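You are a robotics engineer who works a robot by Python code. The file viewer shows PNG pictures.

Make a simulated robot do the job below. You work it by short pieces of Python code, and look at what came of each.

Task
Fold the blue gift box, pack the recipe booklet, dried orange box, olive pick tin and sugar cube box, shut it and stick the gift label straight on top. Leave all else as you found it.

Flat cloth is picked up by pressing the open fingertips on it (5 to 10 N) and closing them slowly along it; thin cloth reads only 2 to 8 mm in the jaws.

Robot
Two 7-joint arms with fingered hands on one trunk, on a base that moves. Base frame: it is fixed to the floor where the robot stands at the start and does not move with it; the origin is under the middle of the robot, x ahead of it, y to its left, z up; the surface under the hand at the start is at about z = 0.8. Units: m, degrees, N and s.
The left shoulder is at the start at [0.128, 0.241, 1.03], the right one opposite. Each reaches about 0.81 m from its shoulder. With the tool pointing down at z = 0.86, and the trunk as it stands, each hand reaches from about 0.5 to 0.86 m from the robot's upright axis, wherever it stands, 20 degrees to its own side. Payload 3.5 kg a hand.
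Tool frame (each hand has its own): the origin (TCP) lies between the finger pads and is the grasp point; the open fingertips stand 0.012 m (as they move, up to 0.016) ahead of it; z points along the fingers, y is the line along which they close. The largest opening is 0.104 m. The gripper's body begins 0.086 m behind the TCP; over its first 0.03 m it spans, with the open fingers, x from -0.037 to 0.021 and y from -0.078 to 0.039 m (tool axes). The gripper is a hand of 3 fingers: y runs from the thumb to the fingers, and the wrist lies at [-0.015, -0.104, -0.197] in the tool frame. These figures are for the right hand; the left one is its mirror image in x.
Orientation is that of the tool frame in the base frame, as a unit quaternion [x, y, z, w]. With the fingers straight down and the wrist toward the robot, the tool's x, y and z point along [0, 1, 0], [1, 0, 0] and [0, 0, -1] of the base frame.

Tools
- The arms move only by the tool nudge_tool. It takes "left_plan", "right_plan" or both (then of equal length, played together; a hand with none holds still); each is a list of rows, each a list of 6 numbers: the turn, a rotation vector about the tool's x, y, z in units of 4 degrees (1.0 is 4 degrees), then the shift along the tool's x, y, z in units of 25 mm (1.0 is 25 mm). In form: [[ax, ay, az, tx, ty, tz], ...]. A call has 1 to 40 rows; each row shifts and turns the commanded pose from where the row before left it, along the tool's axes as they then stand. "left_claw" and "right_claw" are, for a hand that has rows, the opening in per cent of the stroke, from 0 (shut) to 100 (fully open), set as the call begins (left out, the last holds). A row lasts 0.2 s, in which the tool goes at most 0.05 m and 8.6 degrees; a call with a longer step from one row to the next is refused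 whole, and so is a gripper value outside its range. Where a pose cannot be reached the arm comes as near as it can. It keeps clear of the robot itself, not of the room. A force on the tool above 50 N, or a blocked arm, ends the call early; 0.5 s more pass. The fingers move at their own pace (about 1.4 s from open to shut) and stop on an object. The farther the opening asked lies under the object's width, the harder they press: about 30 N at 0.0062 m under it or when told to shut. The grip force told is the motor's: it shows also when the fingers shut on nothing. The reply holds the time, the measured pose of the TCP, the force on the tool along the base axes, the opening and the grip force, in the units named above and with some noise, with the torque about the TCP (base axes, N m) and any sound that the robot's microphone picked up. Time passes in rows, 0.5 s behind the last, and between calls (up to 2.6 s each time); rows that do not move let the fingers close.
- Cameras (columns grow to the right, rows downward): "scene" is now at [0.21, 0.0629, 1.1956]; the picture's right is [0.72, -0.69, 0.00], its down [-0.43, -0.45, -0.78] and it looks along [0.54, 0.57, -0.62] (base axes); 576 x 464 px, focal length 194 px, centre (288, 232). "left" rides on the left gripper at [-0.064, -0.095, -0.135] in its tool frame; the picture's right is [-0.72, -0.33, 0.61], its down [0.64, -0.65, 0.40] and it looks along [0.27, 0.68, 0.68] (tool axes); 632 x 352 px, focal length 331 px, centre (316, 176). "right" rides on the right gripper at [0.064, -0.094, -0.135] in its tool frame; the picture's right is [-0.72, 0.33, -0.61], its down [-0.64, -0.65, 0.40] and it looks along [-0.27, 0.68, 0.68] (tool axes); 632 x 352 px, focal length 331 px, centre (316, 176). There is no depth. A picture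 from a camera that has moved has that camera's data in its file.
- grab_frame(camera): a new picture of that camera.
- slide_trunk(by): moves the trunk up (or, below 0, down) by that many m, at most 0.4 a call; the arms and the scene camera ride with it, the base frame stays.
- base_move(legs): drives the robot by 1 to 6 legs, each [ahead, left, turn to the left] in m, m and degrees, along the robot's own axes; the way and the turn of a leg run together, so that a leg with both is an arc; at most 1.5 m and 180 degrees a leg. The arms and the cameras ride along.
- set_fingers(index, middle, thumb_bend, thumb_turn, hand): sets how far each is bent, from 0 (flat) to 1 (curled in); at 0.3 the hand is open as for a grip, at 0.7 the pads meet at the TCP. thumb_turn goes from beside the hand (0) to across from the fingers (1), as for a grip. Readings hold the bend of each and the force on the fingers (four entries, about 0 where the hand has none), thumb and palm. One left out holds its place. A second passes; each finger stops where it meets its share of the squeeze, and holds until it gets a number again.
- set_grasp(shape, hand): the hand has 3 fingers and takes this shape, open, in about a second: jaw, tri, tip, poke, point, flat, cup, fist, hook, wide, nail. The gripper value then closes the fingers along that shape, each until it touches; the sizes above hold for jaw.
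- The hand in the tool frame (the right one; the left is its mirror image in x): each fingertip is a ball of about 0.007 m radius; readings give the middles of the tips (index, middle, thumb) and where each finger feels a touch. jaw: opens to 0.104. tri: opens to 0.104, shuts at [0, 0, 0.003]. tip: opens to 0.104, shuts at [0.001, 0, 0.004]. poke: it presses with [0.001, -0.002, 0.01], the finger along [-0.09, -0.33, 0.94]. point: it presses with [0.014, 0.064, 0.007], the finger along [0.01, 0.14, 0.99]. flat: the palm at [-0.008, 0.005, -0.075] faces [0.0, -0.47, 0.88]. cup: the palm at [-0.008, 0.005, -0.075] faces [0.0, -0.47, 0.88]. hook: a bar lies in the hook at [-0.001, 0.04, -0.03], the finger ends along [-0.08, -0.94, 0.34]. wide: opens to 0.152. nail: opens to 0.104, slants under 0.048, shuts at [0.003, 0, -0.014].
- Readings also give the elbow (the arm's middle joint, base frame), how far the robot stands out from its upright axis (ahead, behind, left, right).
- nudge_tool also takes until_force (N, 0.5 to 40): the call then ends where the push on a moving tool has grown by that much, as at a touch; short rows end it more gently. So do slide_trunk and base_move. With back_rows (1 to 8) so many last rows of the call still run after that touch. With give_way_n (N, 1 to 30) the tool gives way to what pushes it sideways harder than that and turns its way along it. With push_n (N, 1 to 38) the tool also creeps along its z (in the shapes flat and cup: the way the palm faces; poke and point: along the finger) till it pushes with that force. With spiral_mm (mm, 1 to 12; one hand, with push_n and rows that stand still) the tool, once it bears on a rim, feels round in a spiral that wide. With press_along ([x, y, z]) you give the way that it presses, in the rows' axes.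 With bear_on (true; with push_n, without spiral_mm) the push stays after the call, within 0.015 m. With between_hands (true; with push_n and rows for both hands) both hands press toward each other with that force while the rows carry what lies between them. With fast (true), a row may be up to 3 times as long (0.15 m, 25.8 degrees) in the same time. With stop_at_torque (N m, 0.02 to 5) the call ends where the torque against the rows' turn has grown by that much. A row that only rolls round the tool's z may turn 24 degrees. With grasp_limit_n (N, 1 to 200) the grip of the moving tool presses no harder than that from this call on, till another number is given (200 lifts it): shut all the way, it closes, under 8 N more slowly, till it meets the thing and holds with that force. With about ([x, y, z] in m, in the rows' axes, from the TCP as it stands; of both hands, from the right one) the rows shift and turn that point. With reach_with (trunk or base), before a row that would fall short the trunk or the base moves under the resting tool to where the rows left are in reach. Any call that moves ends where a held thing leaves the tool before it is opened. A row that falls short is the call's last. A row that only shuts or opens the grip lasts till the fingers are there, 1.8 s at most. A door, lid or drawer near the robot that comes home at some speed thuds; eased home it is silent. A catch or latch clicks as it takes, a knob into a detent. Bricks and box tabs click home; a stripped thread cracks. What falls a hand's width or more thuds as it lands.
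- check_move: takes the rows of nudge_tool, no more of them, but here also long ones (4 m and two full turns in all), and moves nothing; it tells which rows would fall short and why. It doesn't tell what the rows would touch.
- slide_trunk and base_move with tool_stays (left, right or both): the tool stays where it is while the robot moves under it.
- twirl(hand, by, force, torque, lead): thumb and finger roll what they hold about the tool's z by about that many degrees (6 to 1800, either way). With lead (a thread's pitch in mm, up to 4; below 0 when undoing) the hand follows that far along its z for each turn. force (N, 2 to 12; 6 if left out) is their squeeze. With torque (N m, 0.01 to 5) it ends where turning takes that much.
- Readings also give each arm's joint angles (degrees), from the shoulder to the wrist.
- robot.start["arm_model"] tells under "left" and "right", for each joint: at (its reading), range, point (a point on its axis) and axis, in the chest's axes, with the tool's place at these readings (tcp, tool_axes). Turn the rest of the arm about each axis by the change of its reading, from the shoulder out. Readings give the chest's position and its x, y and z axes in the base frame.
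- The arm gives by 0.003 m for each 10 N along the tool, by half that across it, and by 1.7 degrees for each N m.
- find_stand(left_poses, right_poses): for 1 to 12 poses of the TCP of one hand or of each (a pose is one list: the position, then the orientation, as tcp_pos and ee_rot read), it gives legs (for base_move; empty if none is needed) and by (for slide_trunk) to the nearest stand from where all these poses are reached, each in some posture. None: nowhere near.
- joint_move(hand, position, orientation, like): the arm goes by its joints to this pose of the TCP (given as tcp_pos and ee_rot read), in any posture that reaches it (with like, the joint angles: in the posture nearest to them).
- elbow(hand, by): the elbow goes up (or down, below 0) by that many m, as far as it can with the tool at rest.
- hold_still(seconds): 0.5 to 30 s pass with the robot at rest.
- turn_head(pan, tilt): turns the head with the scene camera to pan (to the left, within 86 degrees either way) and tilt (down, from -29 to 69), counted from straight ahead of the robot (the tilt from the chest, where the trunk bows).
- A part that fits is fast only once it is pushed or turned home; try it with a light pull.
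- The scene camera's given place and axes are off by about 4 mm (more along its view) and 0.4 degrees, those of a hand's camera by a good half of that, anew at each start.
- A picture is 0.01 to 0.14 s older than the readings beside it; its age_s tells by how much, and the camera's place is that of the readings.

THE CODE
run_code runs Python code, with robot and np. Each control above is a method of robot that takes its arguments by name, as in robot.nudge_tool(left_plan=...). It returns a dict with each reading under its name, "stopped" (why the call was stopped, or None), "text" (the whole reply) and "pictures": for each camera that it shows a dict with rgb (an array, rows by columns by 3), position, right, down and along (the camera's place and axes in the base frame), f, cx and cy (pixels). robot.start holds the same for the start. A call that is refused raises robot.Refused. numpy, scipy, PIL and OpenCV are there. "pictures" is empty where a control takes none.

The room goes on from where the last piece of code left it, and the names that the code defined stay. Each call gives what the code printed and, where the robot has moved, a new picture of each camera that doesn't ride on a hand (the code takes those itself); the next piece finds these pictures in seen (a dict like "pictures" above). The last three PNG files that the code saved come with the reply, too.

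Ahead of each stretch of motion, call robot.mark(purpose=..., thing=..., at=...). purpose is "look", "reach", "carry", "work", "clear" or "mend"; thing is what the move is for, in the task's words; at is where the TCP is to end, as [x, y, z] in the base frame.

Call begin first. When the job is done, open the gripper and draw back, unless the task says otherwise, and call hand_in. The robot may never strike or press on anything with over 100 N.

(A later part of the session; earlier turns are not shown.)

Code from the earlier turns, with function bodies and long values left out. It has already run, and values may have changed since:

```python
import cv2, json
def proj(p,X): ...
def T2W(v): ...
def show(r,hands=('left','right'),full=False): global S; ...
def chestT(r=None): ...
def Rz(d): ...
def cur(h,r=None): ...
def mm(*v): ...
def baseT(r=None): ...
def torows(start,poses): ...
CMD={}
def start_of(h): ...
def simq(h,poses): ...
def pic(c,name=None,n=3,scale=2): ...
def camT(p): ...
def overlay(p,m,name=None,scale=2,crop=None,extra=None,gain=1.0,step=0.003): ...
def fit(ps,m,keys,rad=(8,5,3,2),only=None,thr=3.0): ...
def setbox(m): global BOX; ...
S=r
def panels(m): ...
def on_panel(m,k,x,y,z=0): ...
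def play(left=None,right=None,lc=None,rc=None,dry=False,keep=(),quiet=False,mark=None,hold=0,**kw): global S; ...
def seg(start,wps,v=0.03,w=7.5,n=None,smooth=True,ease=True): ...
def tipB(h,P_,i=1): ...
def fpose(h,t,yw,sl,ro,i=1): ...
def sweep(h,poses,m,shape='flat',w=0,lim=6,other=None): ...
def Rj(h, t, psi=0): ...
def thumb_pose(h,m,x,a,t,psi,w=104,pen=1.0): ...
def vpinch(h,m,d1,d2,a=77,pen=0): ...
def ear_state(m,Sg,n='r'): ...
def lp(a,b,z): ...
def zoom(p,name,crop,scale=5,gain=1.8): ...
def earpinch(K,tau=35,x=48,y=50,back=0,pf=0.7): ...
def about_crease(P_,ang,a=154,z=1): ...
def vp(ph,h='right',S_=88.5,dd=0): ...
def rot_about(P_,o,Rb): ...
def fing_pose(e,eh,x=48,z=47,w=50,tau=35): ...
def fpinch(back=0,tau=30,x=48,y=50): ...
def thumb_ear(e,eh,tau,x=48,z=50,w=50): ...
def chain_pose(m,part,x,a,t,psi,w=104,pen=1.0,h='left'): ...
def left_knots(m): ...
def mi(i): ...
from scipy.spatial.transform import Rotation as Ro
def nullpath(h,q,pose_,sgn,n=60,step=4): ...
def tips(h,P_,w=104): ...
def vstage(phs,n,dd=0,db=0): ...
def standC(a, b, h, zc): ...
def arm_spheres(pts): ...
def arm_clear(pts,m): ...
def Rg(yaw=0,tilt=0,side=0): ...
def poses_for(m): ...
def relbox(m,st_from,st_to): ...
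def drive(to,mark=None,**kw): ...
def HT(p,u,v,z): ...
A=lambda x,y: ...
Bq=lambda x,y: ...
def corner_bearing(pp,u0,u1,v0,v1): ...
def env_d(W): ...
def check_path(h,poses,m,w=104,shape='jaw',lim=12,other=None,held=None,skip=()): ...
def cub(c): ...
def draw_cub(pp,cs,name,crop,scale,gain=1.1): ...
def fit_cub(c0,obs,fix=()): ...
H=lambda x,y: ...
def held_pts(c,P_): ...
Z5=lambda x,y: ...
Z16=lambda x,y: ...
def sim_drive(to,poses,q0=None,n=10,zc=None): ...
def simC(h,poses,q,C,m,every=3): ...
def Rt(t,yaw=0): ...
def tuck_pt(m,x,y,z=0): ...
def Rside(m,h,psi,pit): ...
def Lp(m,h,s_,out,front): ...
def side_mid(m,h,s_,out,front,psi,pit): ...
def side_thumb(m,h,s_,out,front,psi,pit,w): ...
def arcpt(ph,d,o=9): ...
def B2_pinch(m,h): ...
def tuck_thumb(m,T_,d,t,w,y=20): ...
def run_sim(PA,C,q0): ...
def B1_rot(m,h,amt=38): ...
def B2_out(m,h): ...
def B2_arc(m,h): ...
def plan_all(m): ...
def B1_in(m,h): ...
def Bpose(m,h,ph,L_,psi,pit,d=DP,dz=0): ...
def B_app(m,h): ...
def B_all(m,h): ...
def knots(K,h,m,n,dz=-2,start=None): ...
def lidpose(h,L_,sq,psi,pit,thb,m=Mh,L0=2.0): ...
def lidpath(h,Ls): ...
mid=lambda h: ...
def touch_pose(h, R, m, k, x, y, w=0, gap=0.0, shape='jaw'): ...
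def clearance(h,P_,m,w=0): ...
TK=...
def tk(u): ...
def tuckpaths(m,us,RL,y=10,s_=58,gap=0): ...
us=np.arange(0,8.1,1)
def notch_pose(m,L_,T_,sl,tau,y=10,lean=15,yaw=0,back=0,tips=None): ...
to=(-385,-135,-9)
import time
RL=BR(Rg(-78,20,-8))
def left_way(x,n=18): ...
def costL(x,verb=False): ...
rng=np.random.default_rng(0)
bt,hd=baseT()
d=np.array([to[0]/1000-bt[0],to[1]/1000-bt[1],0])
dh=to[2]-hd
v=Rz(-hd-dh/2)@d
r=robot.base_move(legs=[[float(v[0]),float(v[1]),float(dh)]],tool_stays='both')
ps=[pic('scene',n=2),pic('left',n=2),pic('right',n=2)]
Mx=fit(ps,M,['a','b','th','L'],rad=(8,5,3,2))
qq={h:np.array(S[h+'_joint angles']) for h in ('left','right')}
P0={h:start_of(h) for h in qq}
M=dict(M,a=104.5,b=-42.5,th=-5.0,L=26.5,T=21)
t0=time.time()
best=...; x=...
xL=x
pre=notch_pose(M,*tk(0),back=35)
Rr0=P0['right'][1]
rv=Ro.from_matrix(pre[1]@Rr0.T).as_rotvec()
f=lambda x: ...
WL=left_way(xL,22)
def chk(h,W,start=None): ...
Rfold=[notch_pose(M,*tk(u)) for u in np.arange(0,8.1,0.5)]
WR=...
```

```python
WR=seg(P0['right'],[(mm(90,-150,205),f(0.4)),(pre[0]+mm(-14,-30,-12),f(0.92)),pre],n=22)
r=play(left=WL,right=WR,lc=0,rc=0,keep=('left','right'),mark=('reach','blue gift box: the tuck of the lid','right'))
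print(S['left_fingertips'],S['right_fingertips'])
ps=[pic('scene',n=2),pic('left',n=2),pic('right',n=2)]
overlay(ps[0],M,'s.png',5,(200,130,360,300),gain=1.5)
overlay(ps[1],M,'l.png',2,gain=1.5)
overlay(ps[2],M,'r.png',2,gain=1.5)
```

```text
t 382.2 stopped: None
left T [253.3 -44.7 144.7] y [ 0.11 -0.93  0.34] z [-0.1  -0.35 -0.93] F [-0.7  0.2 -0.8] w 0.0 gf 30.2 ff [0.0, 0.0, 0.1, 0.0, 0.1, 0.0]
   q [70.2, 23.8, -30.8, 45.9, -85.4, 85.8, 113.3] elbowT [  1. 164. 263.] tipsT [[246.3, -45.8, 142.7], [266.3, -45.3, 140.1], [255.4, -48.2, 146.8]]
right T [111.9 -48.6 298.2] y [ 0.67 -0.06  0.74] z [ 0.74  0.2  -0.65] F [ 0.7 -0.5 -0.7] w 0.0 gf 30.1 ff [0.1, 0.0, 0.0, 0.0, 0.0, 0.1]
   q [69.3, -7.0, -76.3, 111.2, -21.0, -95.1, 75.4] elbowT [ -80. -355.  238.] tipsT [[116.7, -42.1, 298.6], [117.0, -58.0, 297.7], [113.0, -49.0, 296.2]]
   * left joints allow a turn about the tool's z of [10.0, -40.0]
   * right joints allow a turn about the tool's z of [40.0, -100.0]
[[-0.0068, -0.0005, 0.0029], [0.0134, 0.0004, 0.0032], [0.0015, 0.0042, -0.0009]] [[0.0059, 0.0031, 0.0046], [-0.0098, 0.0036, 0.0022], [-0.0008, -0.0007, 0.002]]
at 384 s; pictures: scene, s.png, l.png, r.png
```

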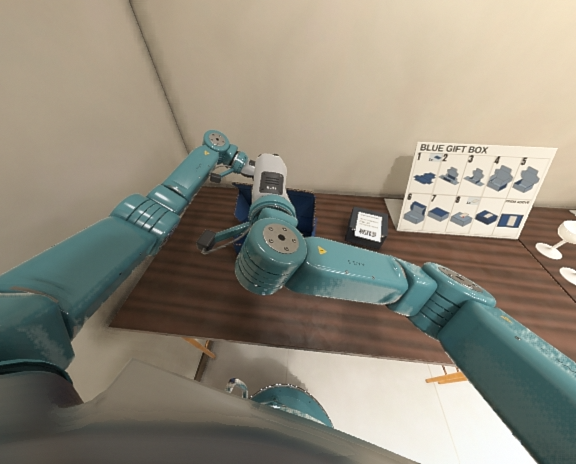

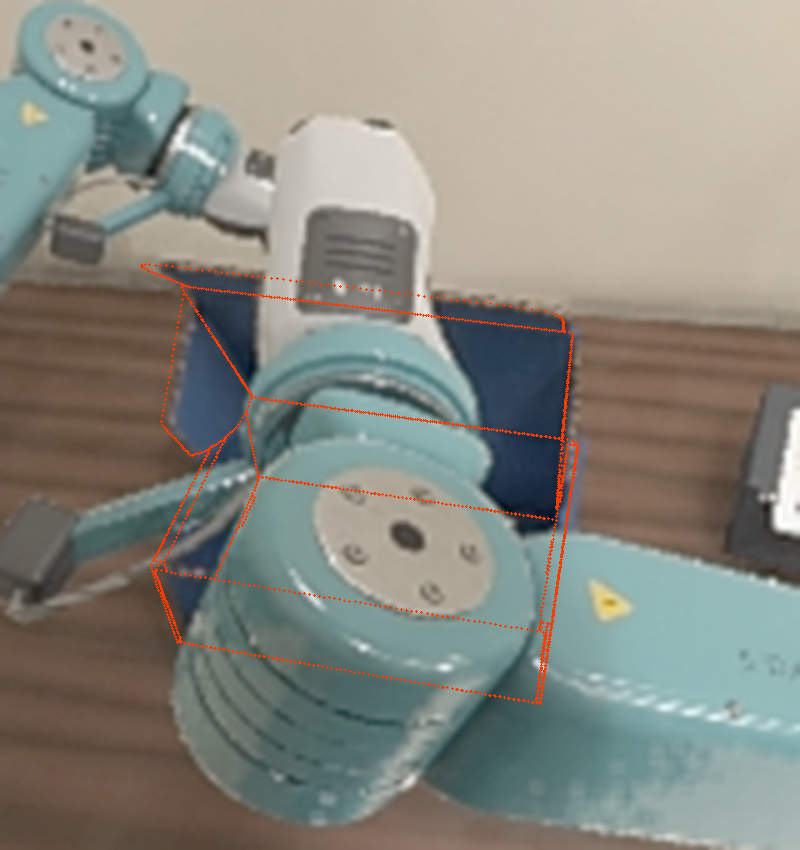

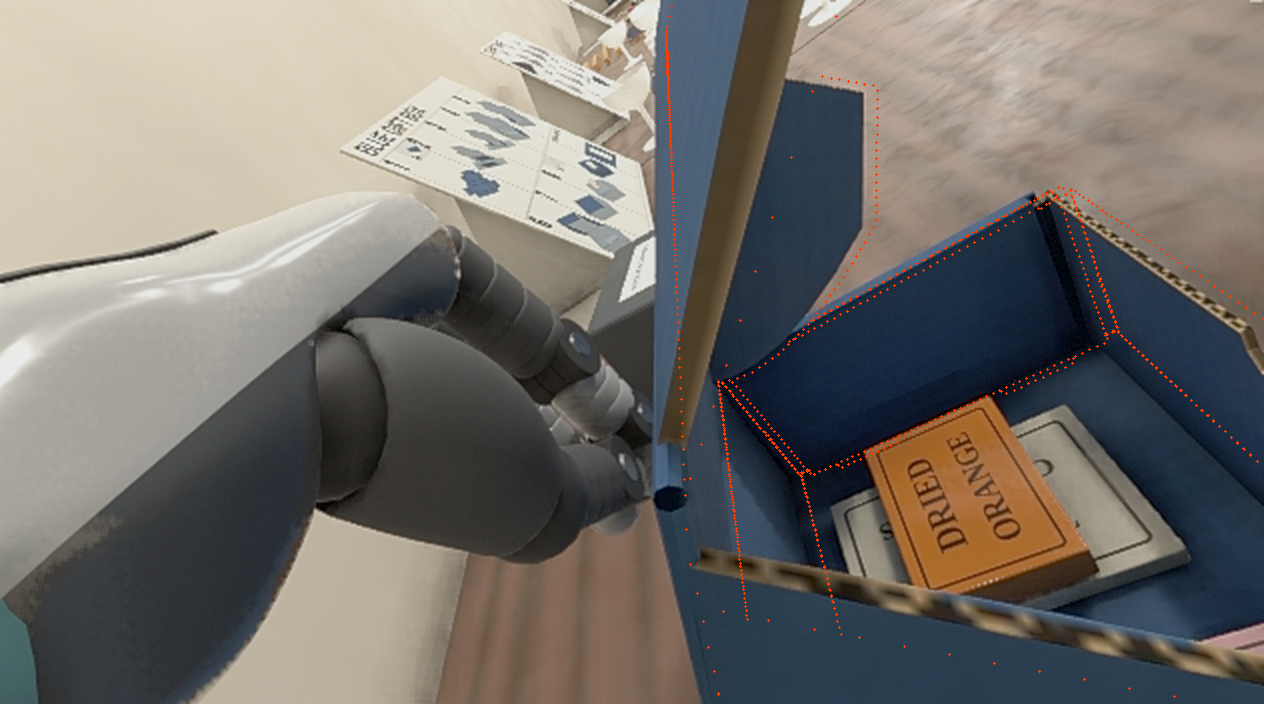

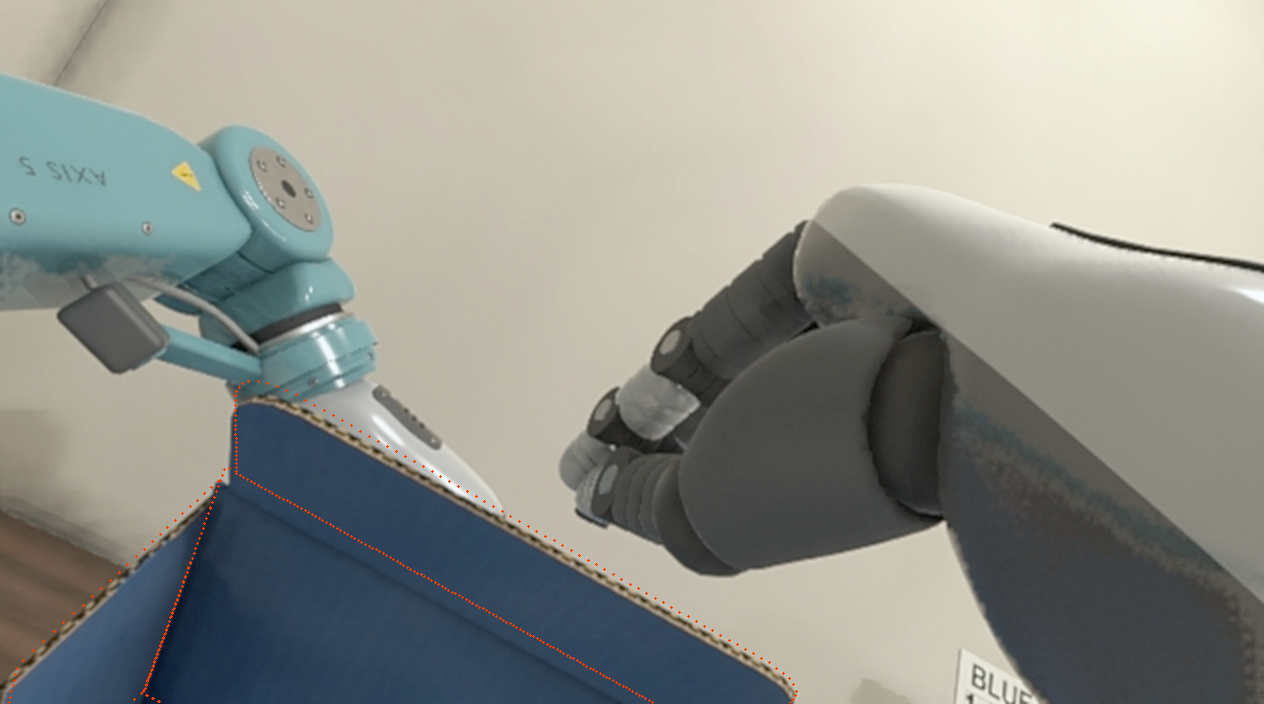

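```python
print(S['left_bend'],S['right_bend'])
ps=[pic('scene',n=3),pic('left',n=3),pic('right',n=3)]
def edge_pt(m,y=10): return np.round(on_panel(m,'T',74,y,0)*1000,1)
print('M',edge_pt(M))
Mr=fit([ps[2]],M,['a','b','th','z','L','T','Dl'],rad=(12,8,5,3,2,2)); print(edge_pt(Mr),np.round(on_panel(Mr,'L',151,10)*1000,1))
Mr2=fit([ps[2]],dict(M,z=-4),['a','b','z','L','T','Dl'],rad=(8,5,3,2,2)); print(edge_pt(Mr2),np.round(on_panel(Mr2,'L',151,10)*1000,1))
Ml=fit([ps[1]],M,['a','b','th','z','L','Dr'],rad=(12,8,5,3,2,2),only=None); print(edge_pt(Ml),np.round(on_panel(Ml,'L',58,10)*1000,1),np.round(on_panel(M,'L',58,10)*1000,1))
overlay(ps[2],Mr,'r.png',3,(0,150,420,352),gain=1.5)
overlay(ps[1],Ml,'l.png',2,gain=1.5)
zoom(ps[2],'z.png',(230,170,370,300),8,1.3)
```

```text
[0.72, 0.72, 0.72, 1.0] [0.7, 0.71, 0.7, 1.0]
M [143.3 -35.9 269.1]
{'a': 110.0, 'b': -47.0, 'th': -3.6, 'z': -4.1, 'L': 28.7, 'T': 17.3, 'Dl': 85.5} n 190 med 0.05
[144.9 -39.2 263.9] [196.8 -42.4 211.3]
{'a': 102.2, 'b': -44.7, 'z': -4.7, 'L': 26.8, 'T': 19.7, 'Dl': 87.3} n 180 med 0.07
[141.2 -38.1 265. ] [193.5 -42.6 212.9]
{'a': 108.6, 'b': -51.0, 'th': -4.5, 'z': -4.9, 'L': 25.9, 'Dr': 84.8} n 442 med 0.42
[149.2 -44.2 265.4] [240.6 -51.4 129.1] [236.  -44.  133.8]
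at 388 s; pictures: r.png, l.png, z.png
```

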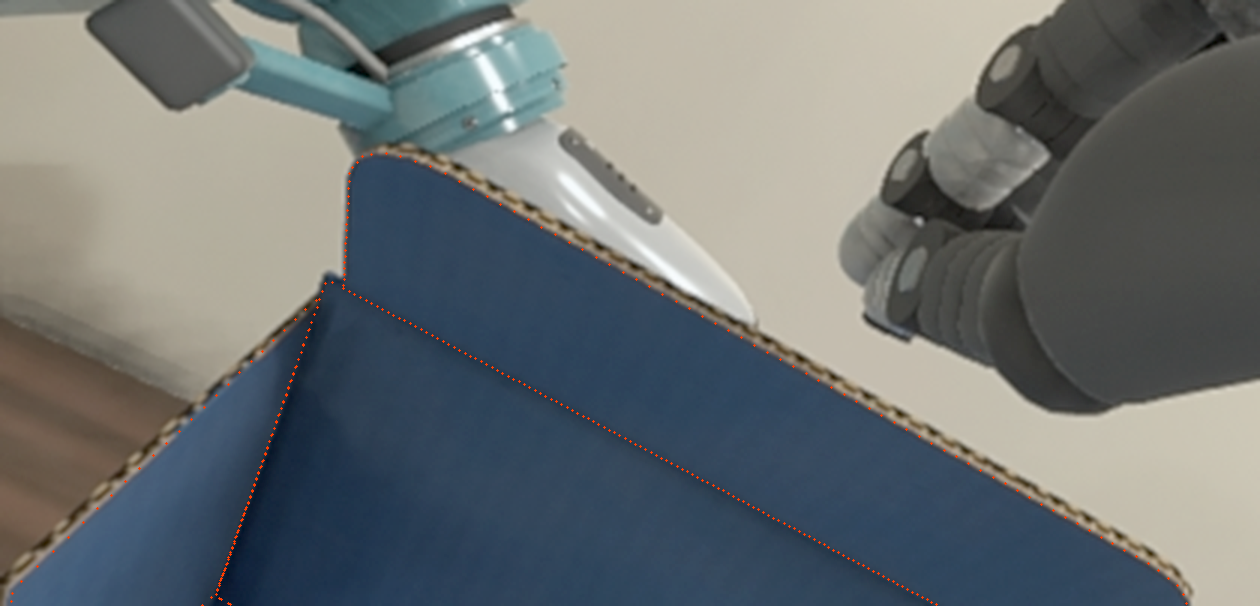

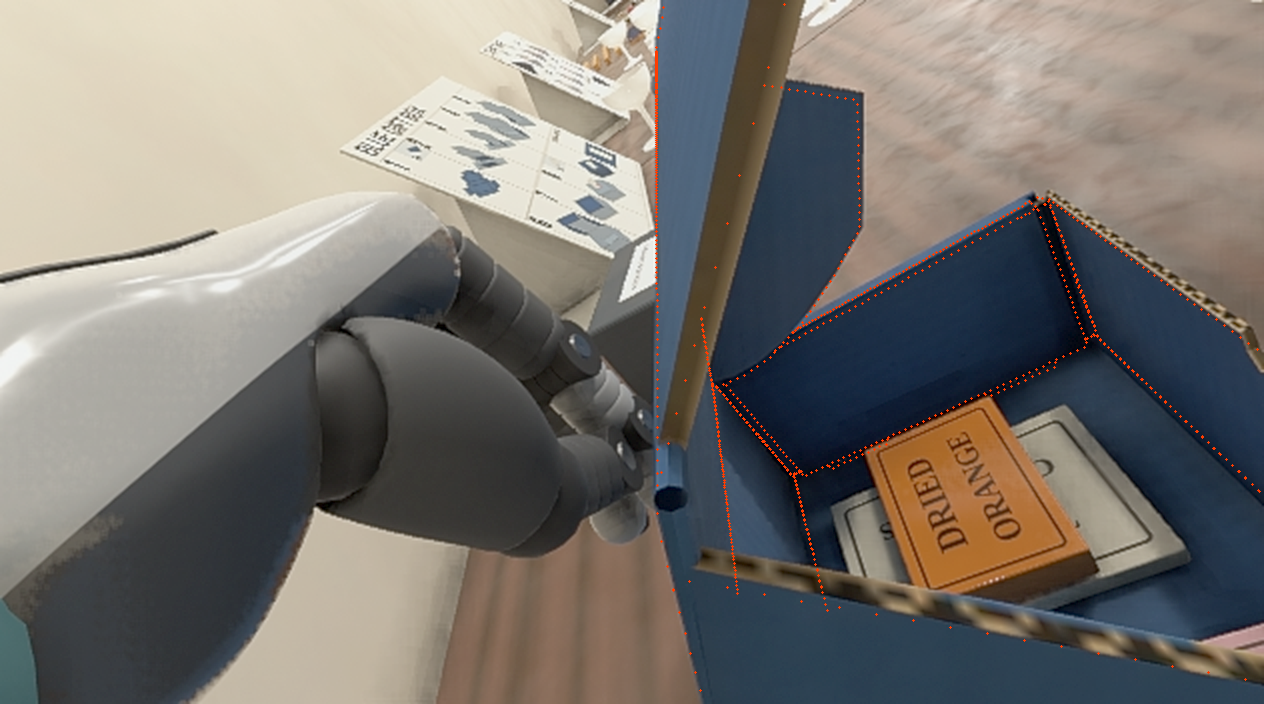

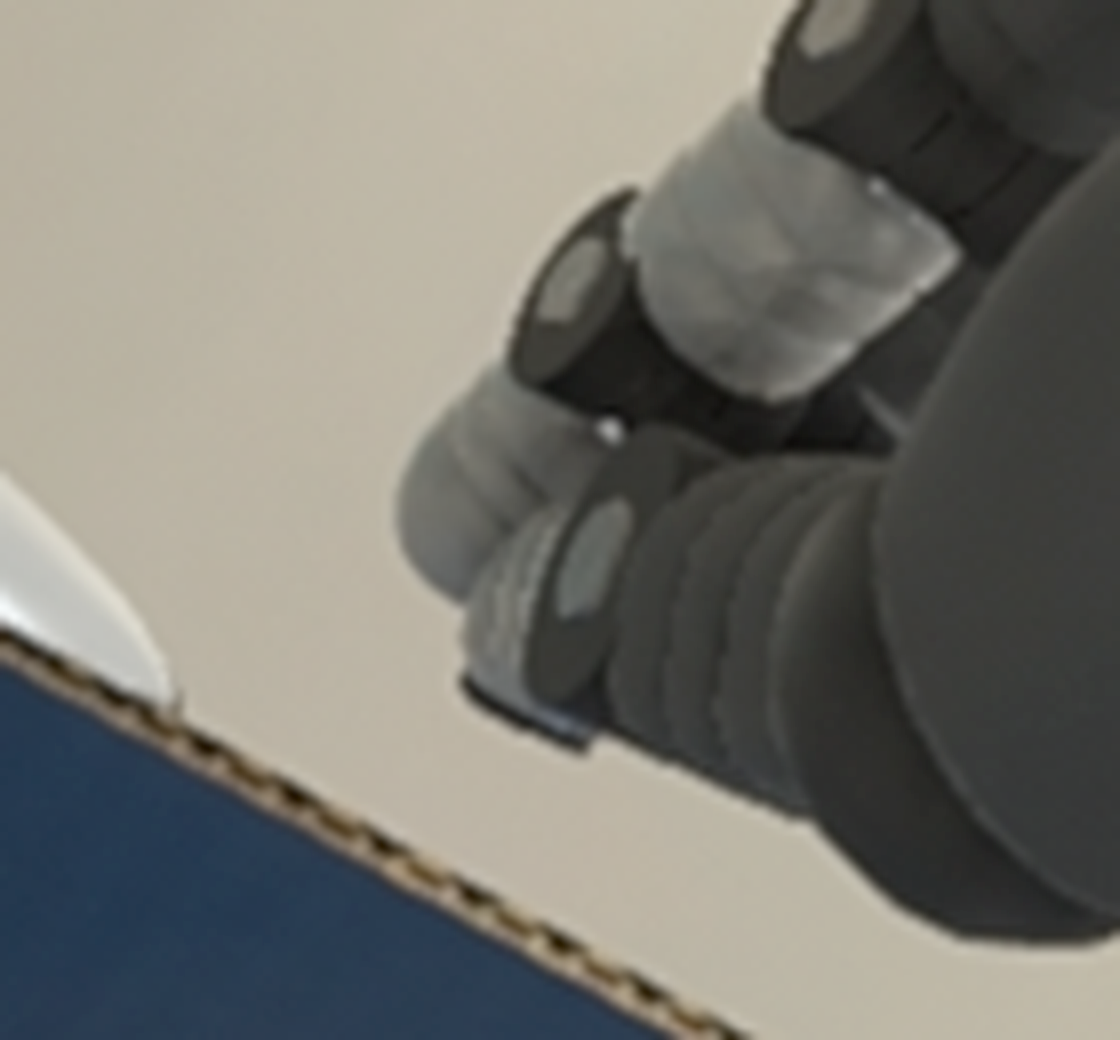

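```python
robot.mark(purpose='reach',thing='blue gift box: the tuck of the lid',at=[float(x) for x in T2W(cur('right')[0])])
r=robot.set_fingers(index=0.71,middle=0.715,thumb_bend=0.71,hand='right'); show(r)
print(S['right_bend'],S['right_fingertips'],S['left_bend'],S['left_fingertips'])
pr=pic('right',n=3); c=camT(pr); P_,R_=cur('right')
tips=np.array(S['right_fingertips'])@R_.T+P_; uv=proj(c,tips); print(np.round(uv,1), 7*c['f']/((tips-c['position'])@c['along']*1000))
zoom(pr,'z.png',(260,200,340,280),12,1.3)
im=cv2.imread('z.png')
for (u,v),col in zip(uv,((0,0,255),(0,255,0),(255,0,0))): cv2.circle(im,(int((u-260)*12),int((v-200)*12)),int(13.2*12),col,1)
cv2.imwrite('z.png',im)
```

```text
t 388.8 stopped: None
left T [253.3 -44.9 144.4] y [ 0.11 -0.93  0.34] z [-0.09 -0.35 -0.93] F [-0.8 -0.   0. ] w 0.0 gf 30.1 ff [0.1, 0.1, 0.0, 0.1, 0.1, 0.1]
   q [70.1, 23.8, -30.7, 46.0, -85.4, 85.7, 113.3] elbowT [ -1. 165. 263.] tipsT [[247.1, -40.2, 143.3], [261.4, -39.2, 142.2], [254.0, -51.7, 148.9]]
right T [112.2 -48.3 298.4] y [ 0.67 -0.06  0.74] z [ 0.74  0.2  -0.65] F [-0.6  0.3  0.6] w 0.0 gf 0.1 ff [0.1, 0.1, 0.0, 0.1, 0.0, 0.1]
   q [69.3, -7.0, -76.3, 111.2, -21.0, -95.0, 75.4] elbowT [ -80. -355.  238.] tipsT [[118.5, -43.4, 302.4], [117.7, -59.1, 299.7], [110.5, -49.2, 292.2]]
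   * left_mean force [0.15, 0.11, 0.45]
   * right_mean force [0.17, -0.06, 0.2]
[0.71, 0.71, 0.71, 1.0] [[0.0049, 0.0069, 0.003], [-0.0109, 0.0053, 0.0011], [-0.0017, -0.0057, 0.0026]] [0.74, 0.74, 0.74, 1.0] [[-0.0057, -0.0055, -0.0001], [0.0087, -0.0052, -0.0008], [-0.0004, 0.0079, -0.0019]]
[[299.5 226.6]
 [321.5 245.2]
 [300.4 252.4]] [12.929 12.795 13.462]
at 389 s; pictures: scene, z.png
```

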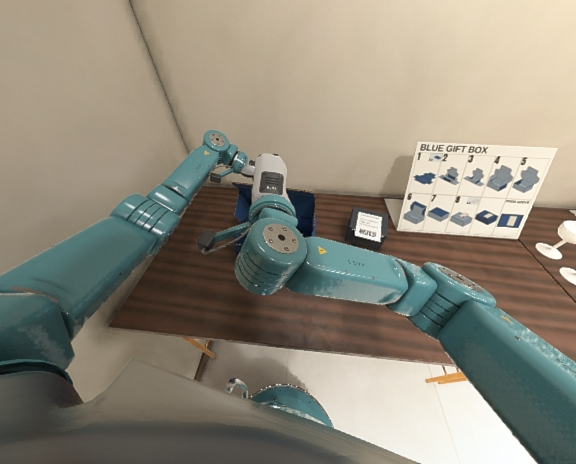

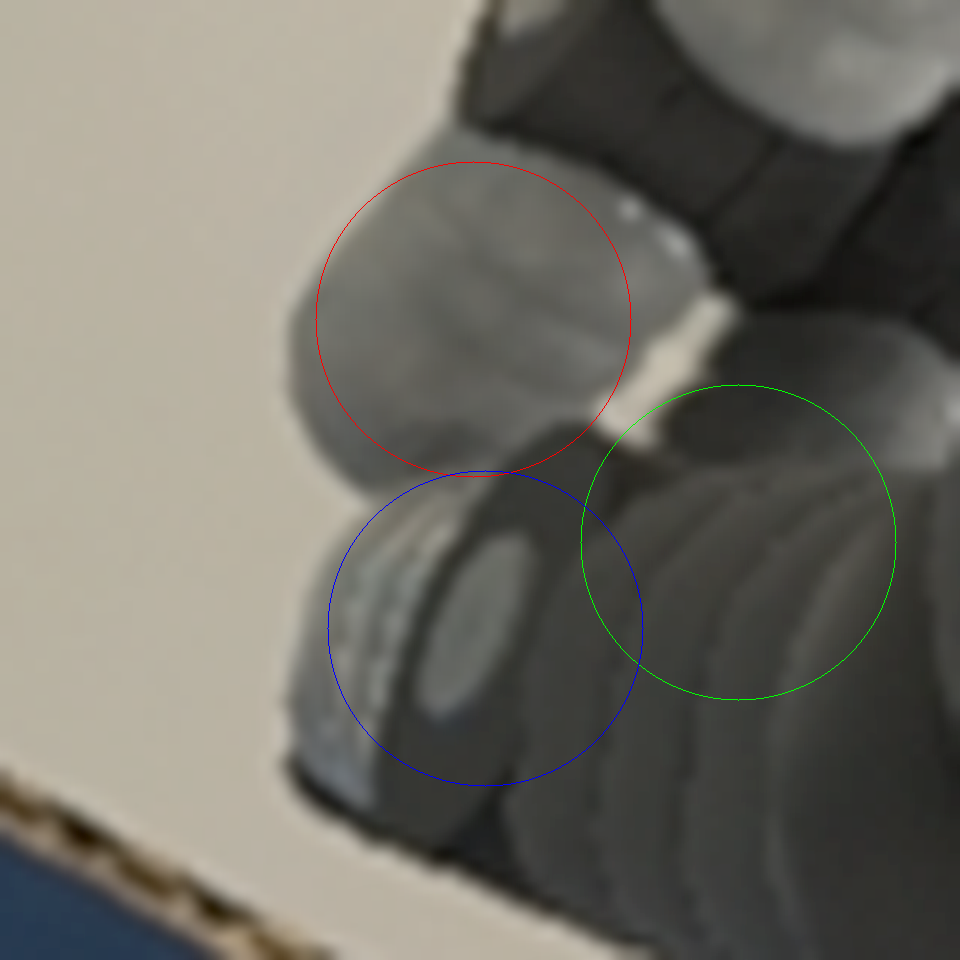

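```python
TIPS=[(4.9,6.7,3.0),(-10.9,5.6,1.5),(-1.5,-5.7,2.6)]
Mt=dict(M,a=M['a']+0.7,z=-1.7)
NP=lambda u,**k:notch_pose(Mt,*tk(u),tips=TIPS,**k)
LP=lambda u,gap=0:touch_pose('left',RL,dict(M,L=tk(u)[0]),'L',58,10,w=4,gap=gap)
p0=NP(0); print(np.round((on_panel(Mt,'T',74,10)-p0[0])@p0[1]*1000,1))
WR=seg(start_of('right'),[NP(0,back=6)],n=3)+[NP(0,back=2),NP(0.15),NP(0.4),NP(0.65)]
WL=[start_of('left')]*2+[LP(0,5),LP(0,3),LP(0.15,1.5),LP(0.4,0.5),LP(0.65,0)]
check_path('left',[LP(u) for u in us],lambda i:dict(M,L=tk(i)[0],T=tk(i)[1],Dl=89,Dr=89),w=4,lim=10,other=lambda i:('right',NP(i),'jaw',0))
check_path('right',[NP(u) for u in us],lambda i:dict(Mt,L=tk(i)[0],T=tk(i)[1],Dl=89,Dr=89),w=0,lim=6)
r=play(left=WL,right=WR,lc=4,keep=('left','right'),mark=('work','blue gift box: fold the tuck in','right'))
print(S['left_fingertips'],S['right_fingertips'])
ps=[pic('scene',n=1),pic('left',n=1),pic('right',n=2)]
mm_=dict(Mt,L=tk(0.65)[0],T=tk(0.65)[1])
overlay(ps[1],mm_,'l.png',2,gain=1.5)
overlay(ps[2],mm_,'r.png',2,gain=1.5)
zoom(ps[2],'z.png',(250,190,350,290),9,1.4)
```

```text
[-12.5  -2.8   7.3]
left model: err 0.0000 q [ 59.  29. -29.  64. -84.  82. 119.] elbow [-34. 197. 224.] wrist [234. 128. 264.]
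  0 [246. -44. 142.] {'L-thumbtip': 0}
  1 [243. -43. 141.] {'L-thumbtip': 0}
  2 [238. -43. 139.] {'L-thumbtip': 0}
  3 [233. -42. 136.] {'L-thumbtip': 0}
  4 [228. -42. 133.] {'L-thumbtip': 0}
  5 [223. -42. 130.] {'L-thumbtip': 0}
  6 [220. -41. 127.] {'L-thumbtip': 0}
  7 [216. -41. 123.] {'L-thumbtip': 0}
  8 [212. -41. 118.] {'L-thumbtip': 0}
right model: err 0.0000 q [  56.   -7. -101.   86.  -45.  -84.  105.] elbow [-129. -345.  173.] wrist [-113.  -69.  126.]
  0 [139. -25. 276.] {'T-thumbtip': 0}
  1 [119. -23. 255.] {'T-thumbtip': 0}
  2 [100. -22. 223.] {'T-thumbtip': 0}
  3 [ 89. -21. 186.] {'T-middletip': 0}
  4 [ 94. -21. 154.] {'T-thumbtip': -2}
  5 [102. -22. 133.] {'T-middletip': -2}
  6 [106. -22. 119.] {'T-middletip': -2}
  7 [107. -22. 110.] {'T-middletip': -2}
  8 [104. -22. 101.] {'F-thumbtip': 5, 'T-middletip': -2}
t 390.7 stopped: None
left T [244.4 -44.  141.3] y [ 0.11 -0.93  0.35] z [-0.09 -0.36 -0.93] F [ 3.3 -1.9  1.5] w 0.0004 gf 0.0 ff [0.0, 0.1, 0.0, 0.1, 0.0, 0.1]
   q [67.5, 25.2, -30.4, 50.6, -85.0, 84.8, 115.1] elbowT [ -8. 175. 257.] tipsT [[238.7, -42.1, 141.5], [255.2, -39.8, 140.2], [247.7, -51.1, 147.6]]
right T [125.1 -24.2 264.4] y [ 0.66 -0.05  0.75] z [ 0.75  0.19 -0.64] F [-4.1  1.1  3.8] w 0.0 gf 2.8 ff [0.1, 6.1, 0.0, 0.0, 0.0, 0.1]
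   q [76.5, -8.6, -87.3, 102.9, -17.5, -93.8, 89.5] elbowT [ -66. -349.  267.] tipsT [[130.8, -18.4, 268.2], [130.2, -34.4, 265.6], [123.5, -25.1, 258.2]]
   * right_touch [None, [-0.0141, 0.0008, 0.0078], None]
   * left joints allow a turn about the tool's z of [10.0, -40.0]
   * right joints allow a turn about the tool's z of [40.0, -200.0]
[[-0.0055, -0.0023, -0.0003], [0.0112, -0.003, -0.0015], [0.002, 0.0092, -0.0036]] [[0.0057, 0.0063, 0.003], [-0.0103, 0.0048, 0.0011], [-0.0017, -0.0057, 0.0026]]
at 391 s; pictures: scene, l.png, r.png, z.png
```

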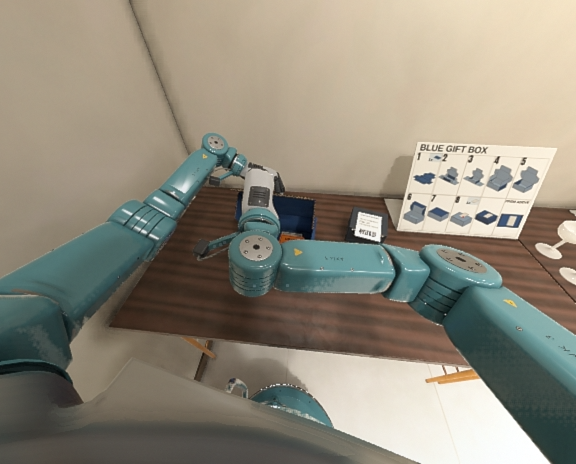

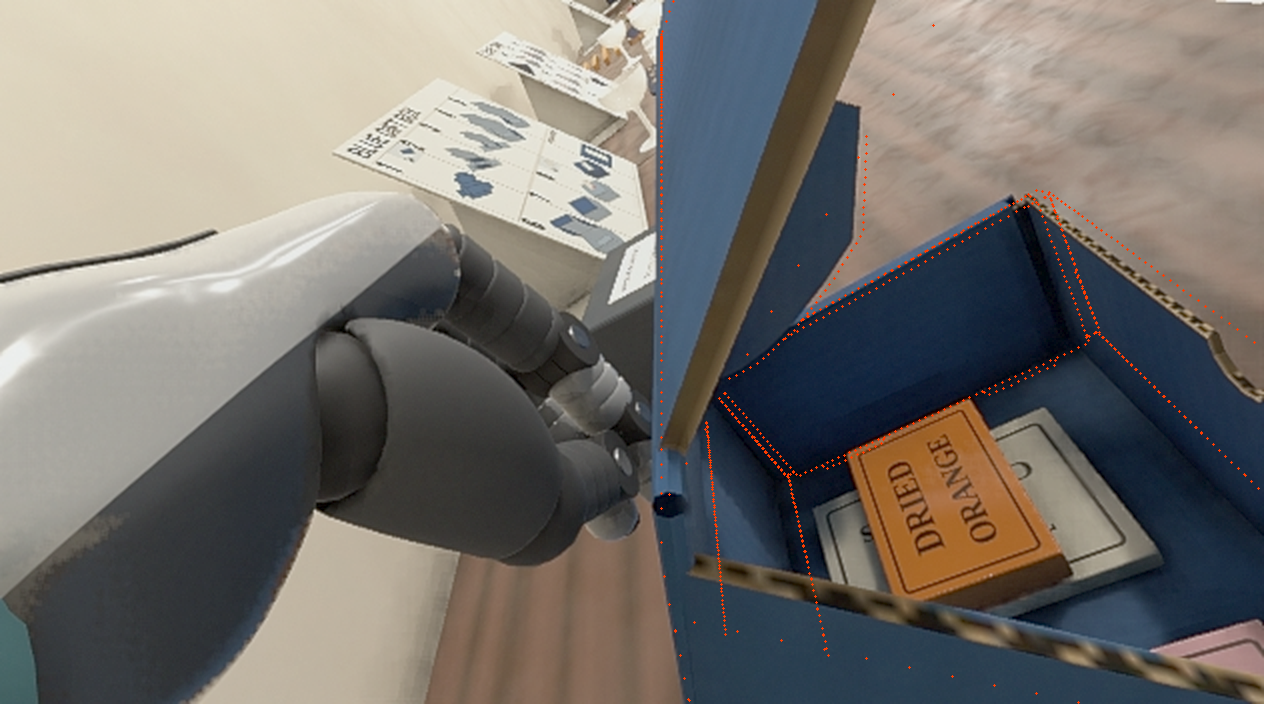

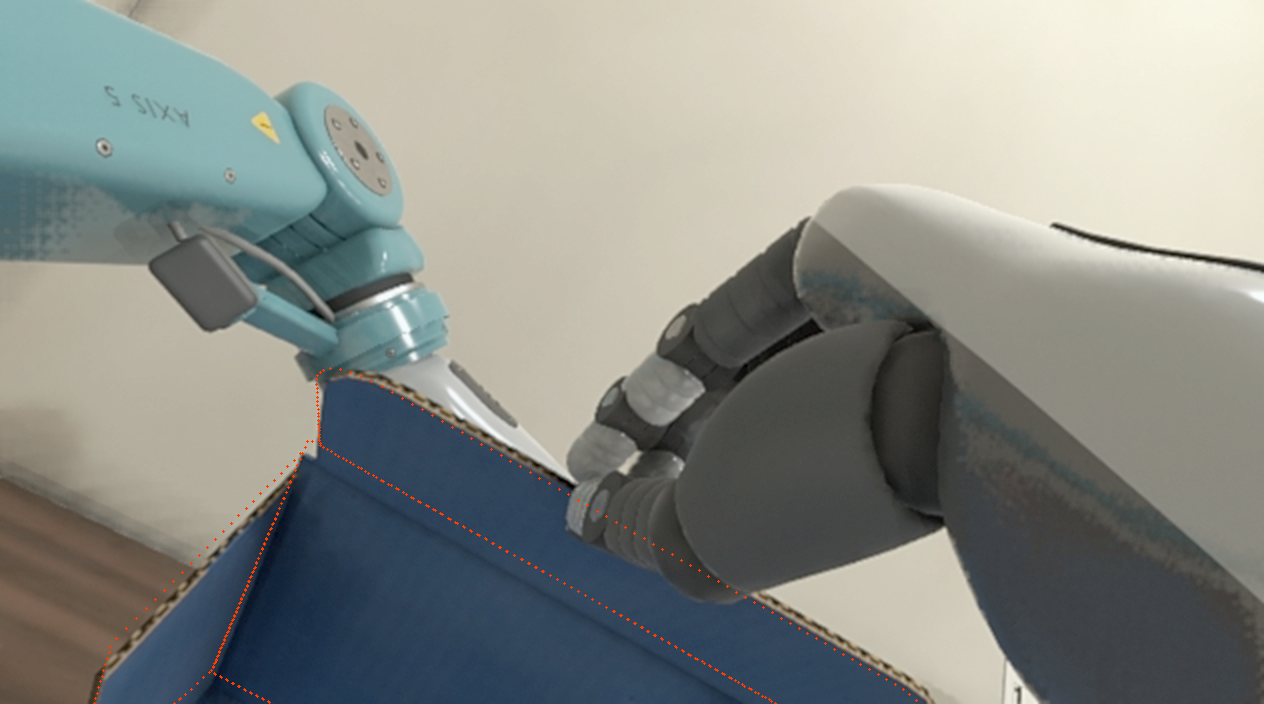

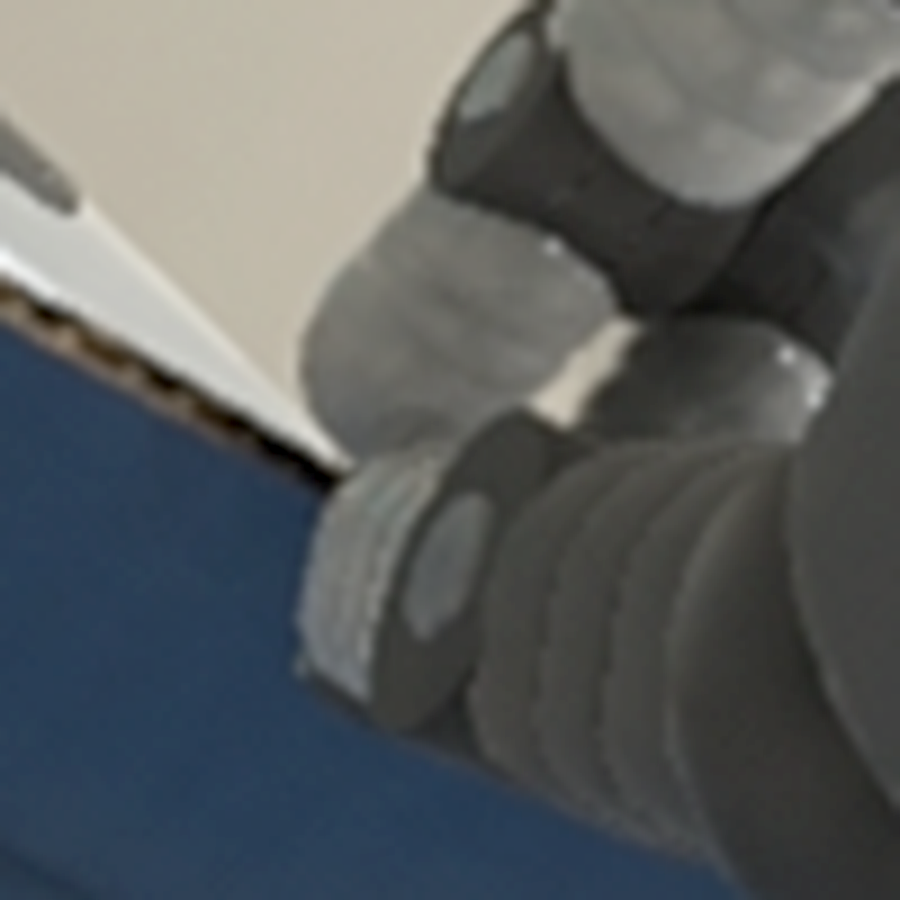

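```python
print(S['text'][:1100])
Ml=fit([ps[1]],dict(mm_,z=-4),['a','b','th','z','L','T','Dr'],rad=(12,8,5,3,2,2))
Mr=fit([ps[2]],dict(mm_,z=-4),['a','b','th','L','T','Dl'],rad=(12,8,5,3,2,2))
```

```text
time_s: 390.7
left_tcp_pos: [0.5522, 0.4859, 0.9413]
left_ee_rot: [0.979, 0.08, -0.05, 0.181]
left_ft_force: [3.4, -1.7, 1.5]
left_torque: [0.02, 0.02, 0.0]
left_gripper_width: 0.0004
left_gripper_force: 0.0
left_shape: jaw
left_bend: [0.73, 0.74, 0.77, 1.0]
left_finger forces: [0.0, 0.1, 0.0, 0.1, 0.0, 0.1]
left_fingertips: [[-0.0055, -0.0023, -0.0003], [0.0112, -0.003, -0.0015], [0.002, 0.0092, -0.0036]]
left_joint angles: [67.5, 25.2, -30.4, 50.6, -85.0, 84.8, 115.1]
left_elbow: [0.2866, 0.6878, 1.0569]
right_tcp_pos: [0.4319, 0.4979, 1.0644]
right_ee_rot: [0.608, 0.671, 0.37, 0.211]
right_ft_force: [-4.2, 0.8, 3.8]
right_torque: [-0.05, 0.0, -0.08]
right_gripper_width: 0.0
right_gripper_force: 2.8
right_shape: fingers
right_bend: [0.71, 0.71, 0.71, 1.0]
right_finger forces: [0.1, 6.1, 0.0, 0.0, 0.0, 0.1]
right_fingertips: [[0.0057, 0.0063, 0.003], [-0.0103, 0.0048, 0.0011], [-0.0017, -0.0057, 0.0026]]
right_touch: [-, [-0.0141, 0.0008, 0.0078], -]
right_joint angles: [76.5, -8.6, -87.3, 102.9, -17.5, -93.8, 89.5]
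right_elbow: [0.2618, 0.161, 1.0671]
left joints allow a turn about
{'a': 110.3, 'b': -48.4, 'th': -4.6, 'z': -4.9, 'L': 29.5, 'T': 24.3, 'Dr': 85.3} n 345 med 0.23
{'a': 104.2, 'b': -47.3, 'th': -4.3, 'L': 30.6, 'T': 21.8, 'Dl': 87.3} n 175 med 0.09
at 391 s; pictures: none, as the robot has not moved
```

```python
U=np.linspace(0.65,3,8)[1:]
r=play(left=[LP(u,-0.5) for u in U],right=[NP(u) for u in U],keep=('left','right'),mark=('work','blue gift box: fold the tuck in','right'))
print(S['left_fingertips'],S['right_fingertips'])
ps=[pic('scene',n=1),pic('left',n=2),pic('right',n=2)]
mm_=dict(Mt,L=tk(3)[0],T=tk(3)[1]-3,Dl=89,Dr=89)
Ml=fit([ps[1]],dict(mm_,z=-4.9,a=110,b=-48),['a','b','th','L','T'],rad=(16,12,8,5,3,2,2))
Mr=fit([ps[2]],dict(mm_,z=-4,b=-47),['a','b','th','L','T'],rad=(16,12,8,5,3,2,2))
overlay(ps[1],Ml,'l.png',2,gain=1.5)
overlay(ps[2],Mr,'r.png',2,gain=1.5)
zoom(ps[2],'z.png',(250,190,350,290),9,1.4)
```

```text
t 392.6 stopped: None
left T [234.9 -43.4 138.3] y [ 0.12 -0.93  0.34] z [-0.09 -0.36 -0.93] F [ 7.9 -0.4  2.9] w 0.0007 gf 0.0 ff [0.1, 0.0, 0.1, 0.0, 0.0, 0.1]
   q [64.5, 27.0, -29.8, 56.3, -84.6, 83.9, 117.4] elbowT [-14. 185. 245.] tipsT [[229.2, -41.6, 138.5], [245.3, -39.2, 139.0], [238.2, -50.6, 144.6]]
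right T [ 87.4 -23.  186.2] y [ 0.64 -0.06  0.77] z [ 0.76  0.2  -0.62] F [-6.6 -1.7  1.8] w 0.0 gf 3.4 ff [0.0, 6.9, 0.1, 0.1, 0.0, 0.0]
   q [60.2, -7.4, -92.5, 102.4, -35.4, -91.8, 89.5] elbowT [-111. -345.  194.] tipsT [[93.0, -17.2, 190.1], [93.6, -33.5, 187.1], [85.9, -23.8, 179.9]]
   * right_touch [None, [-0.0129, 0.0035, 0.0083], None]
   * left joints allow a turn about the tool's z of [20.0, -40.0]
   * right joints allow a turn about the tool's z of [30.0, -140.0]
[[-0.0055, -0.0023, -0.0003], [0.0105, -0.0025, -0.0031], [0.002, 0.0092, -0.0036]] [[0.0057, 0.0063, 0.003], [-0.0109, 0.0053, 0.0021], [-0.0017, -0.0057, 0.0026]]
{'a': 113.4, 'b': -50.2, 'th': -4.7, 'L': 40.3, 'T': 48.4} n 273 med 0.28
{'a': 106.4, 'b': -43.0, 'th': -5.0, 'L': 37.7, 'T': 67.8} n 291 med 0.1
at 393 s; pictures: scene, l.png, r.png, z.png
```

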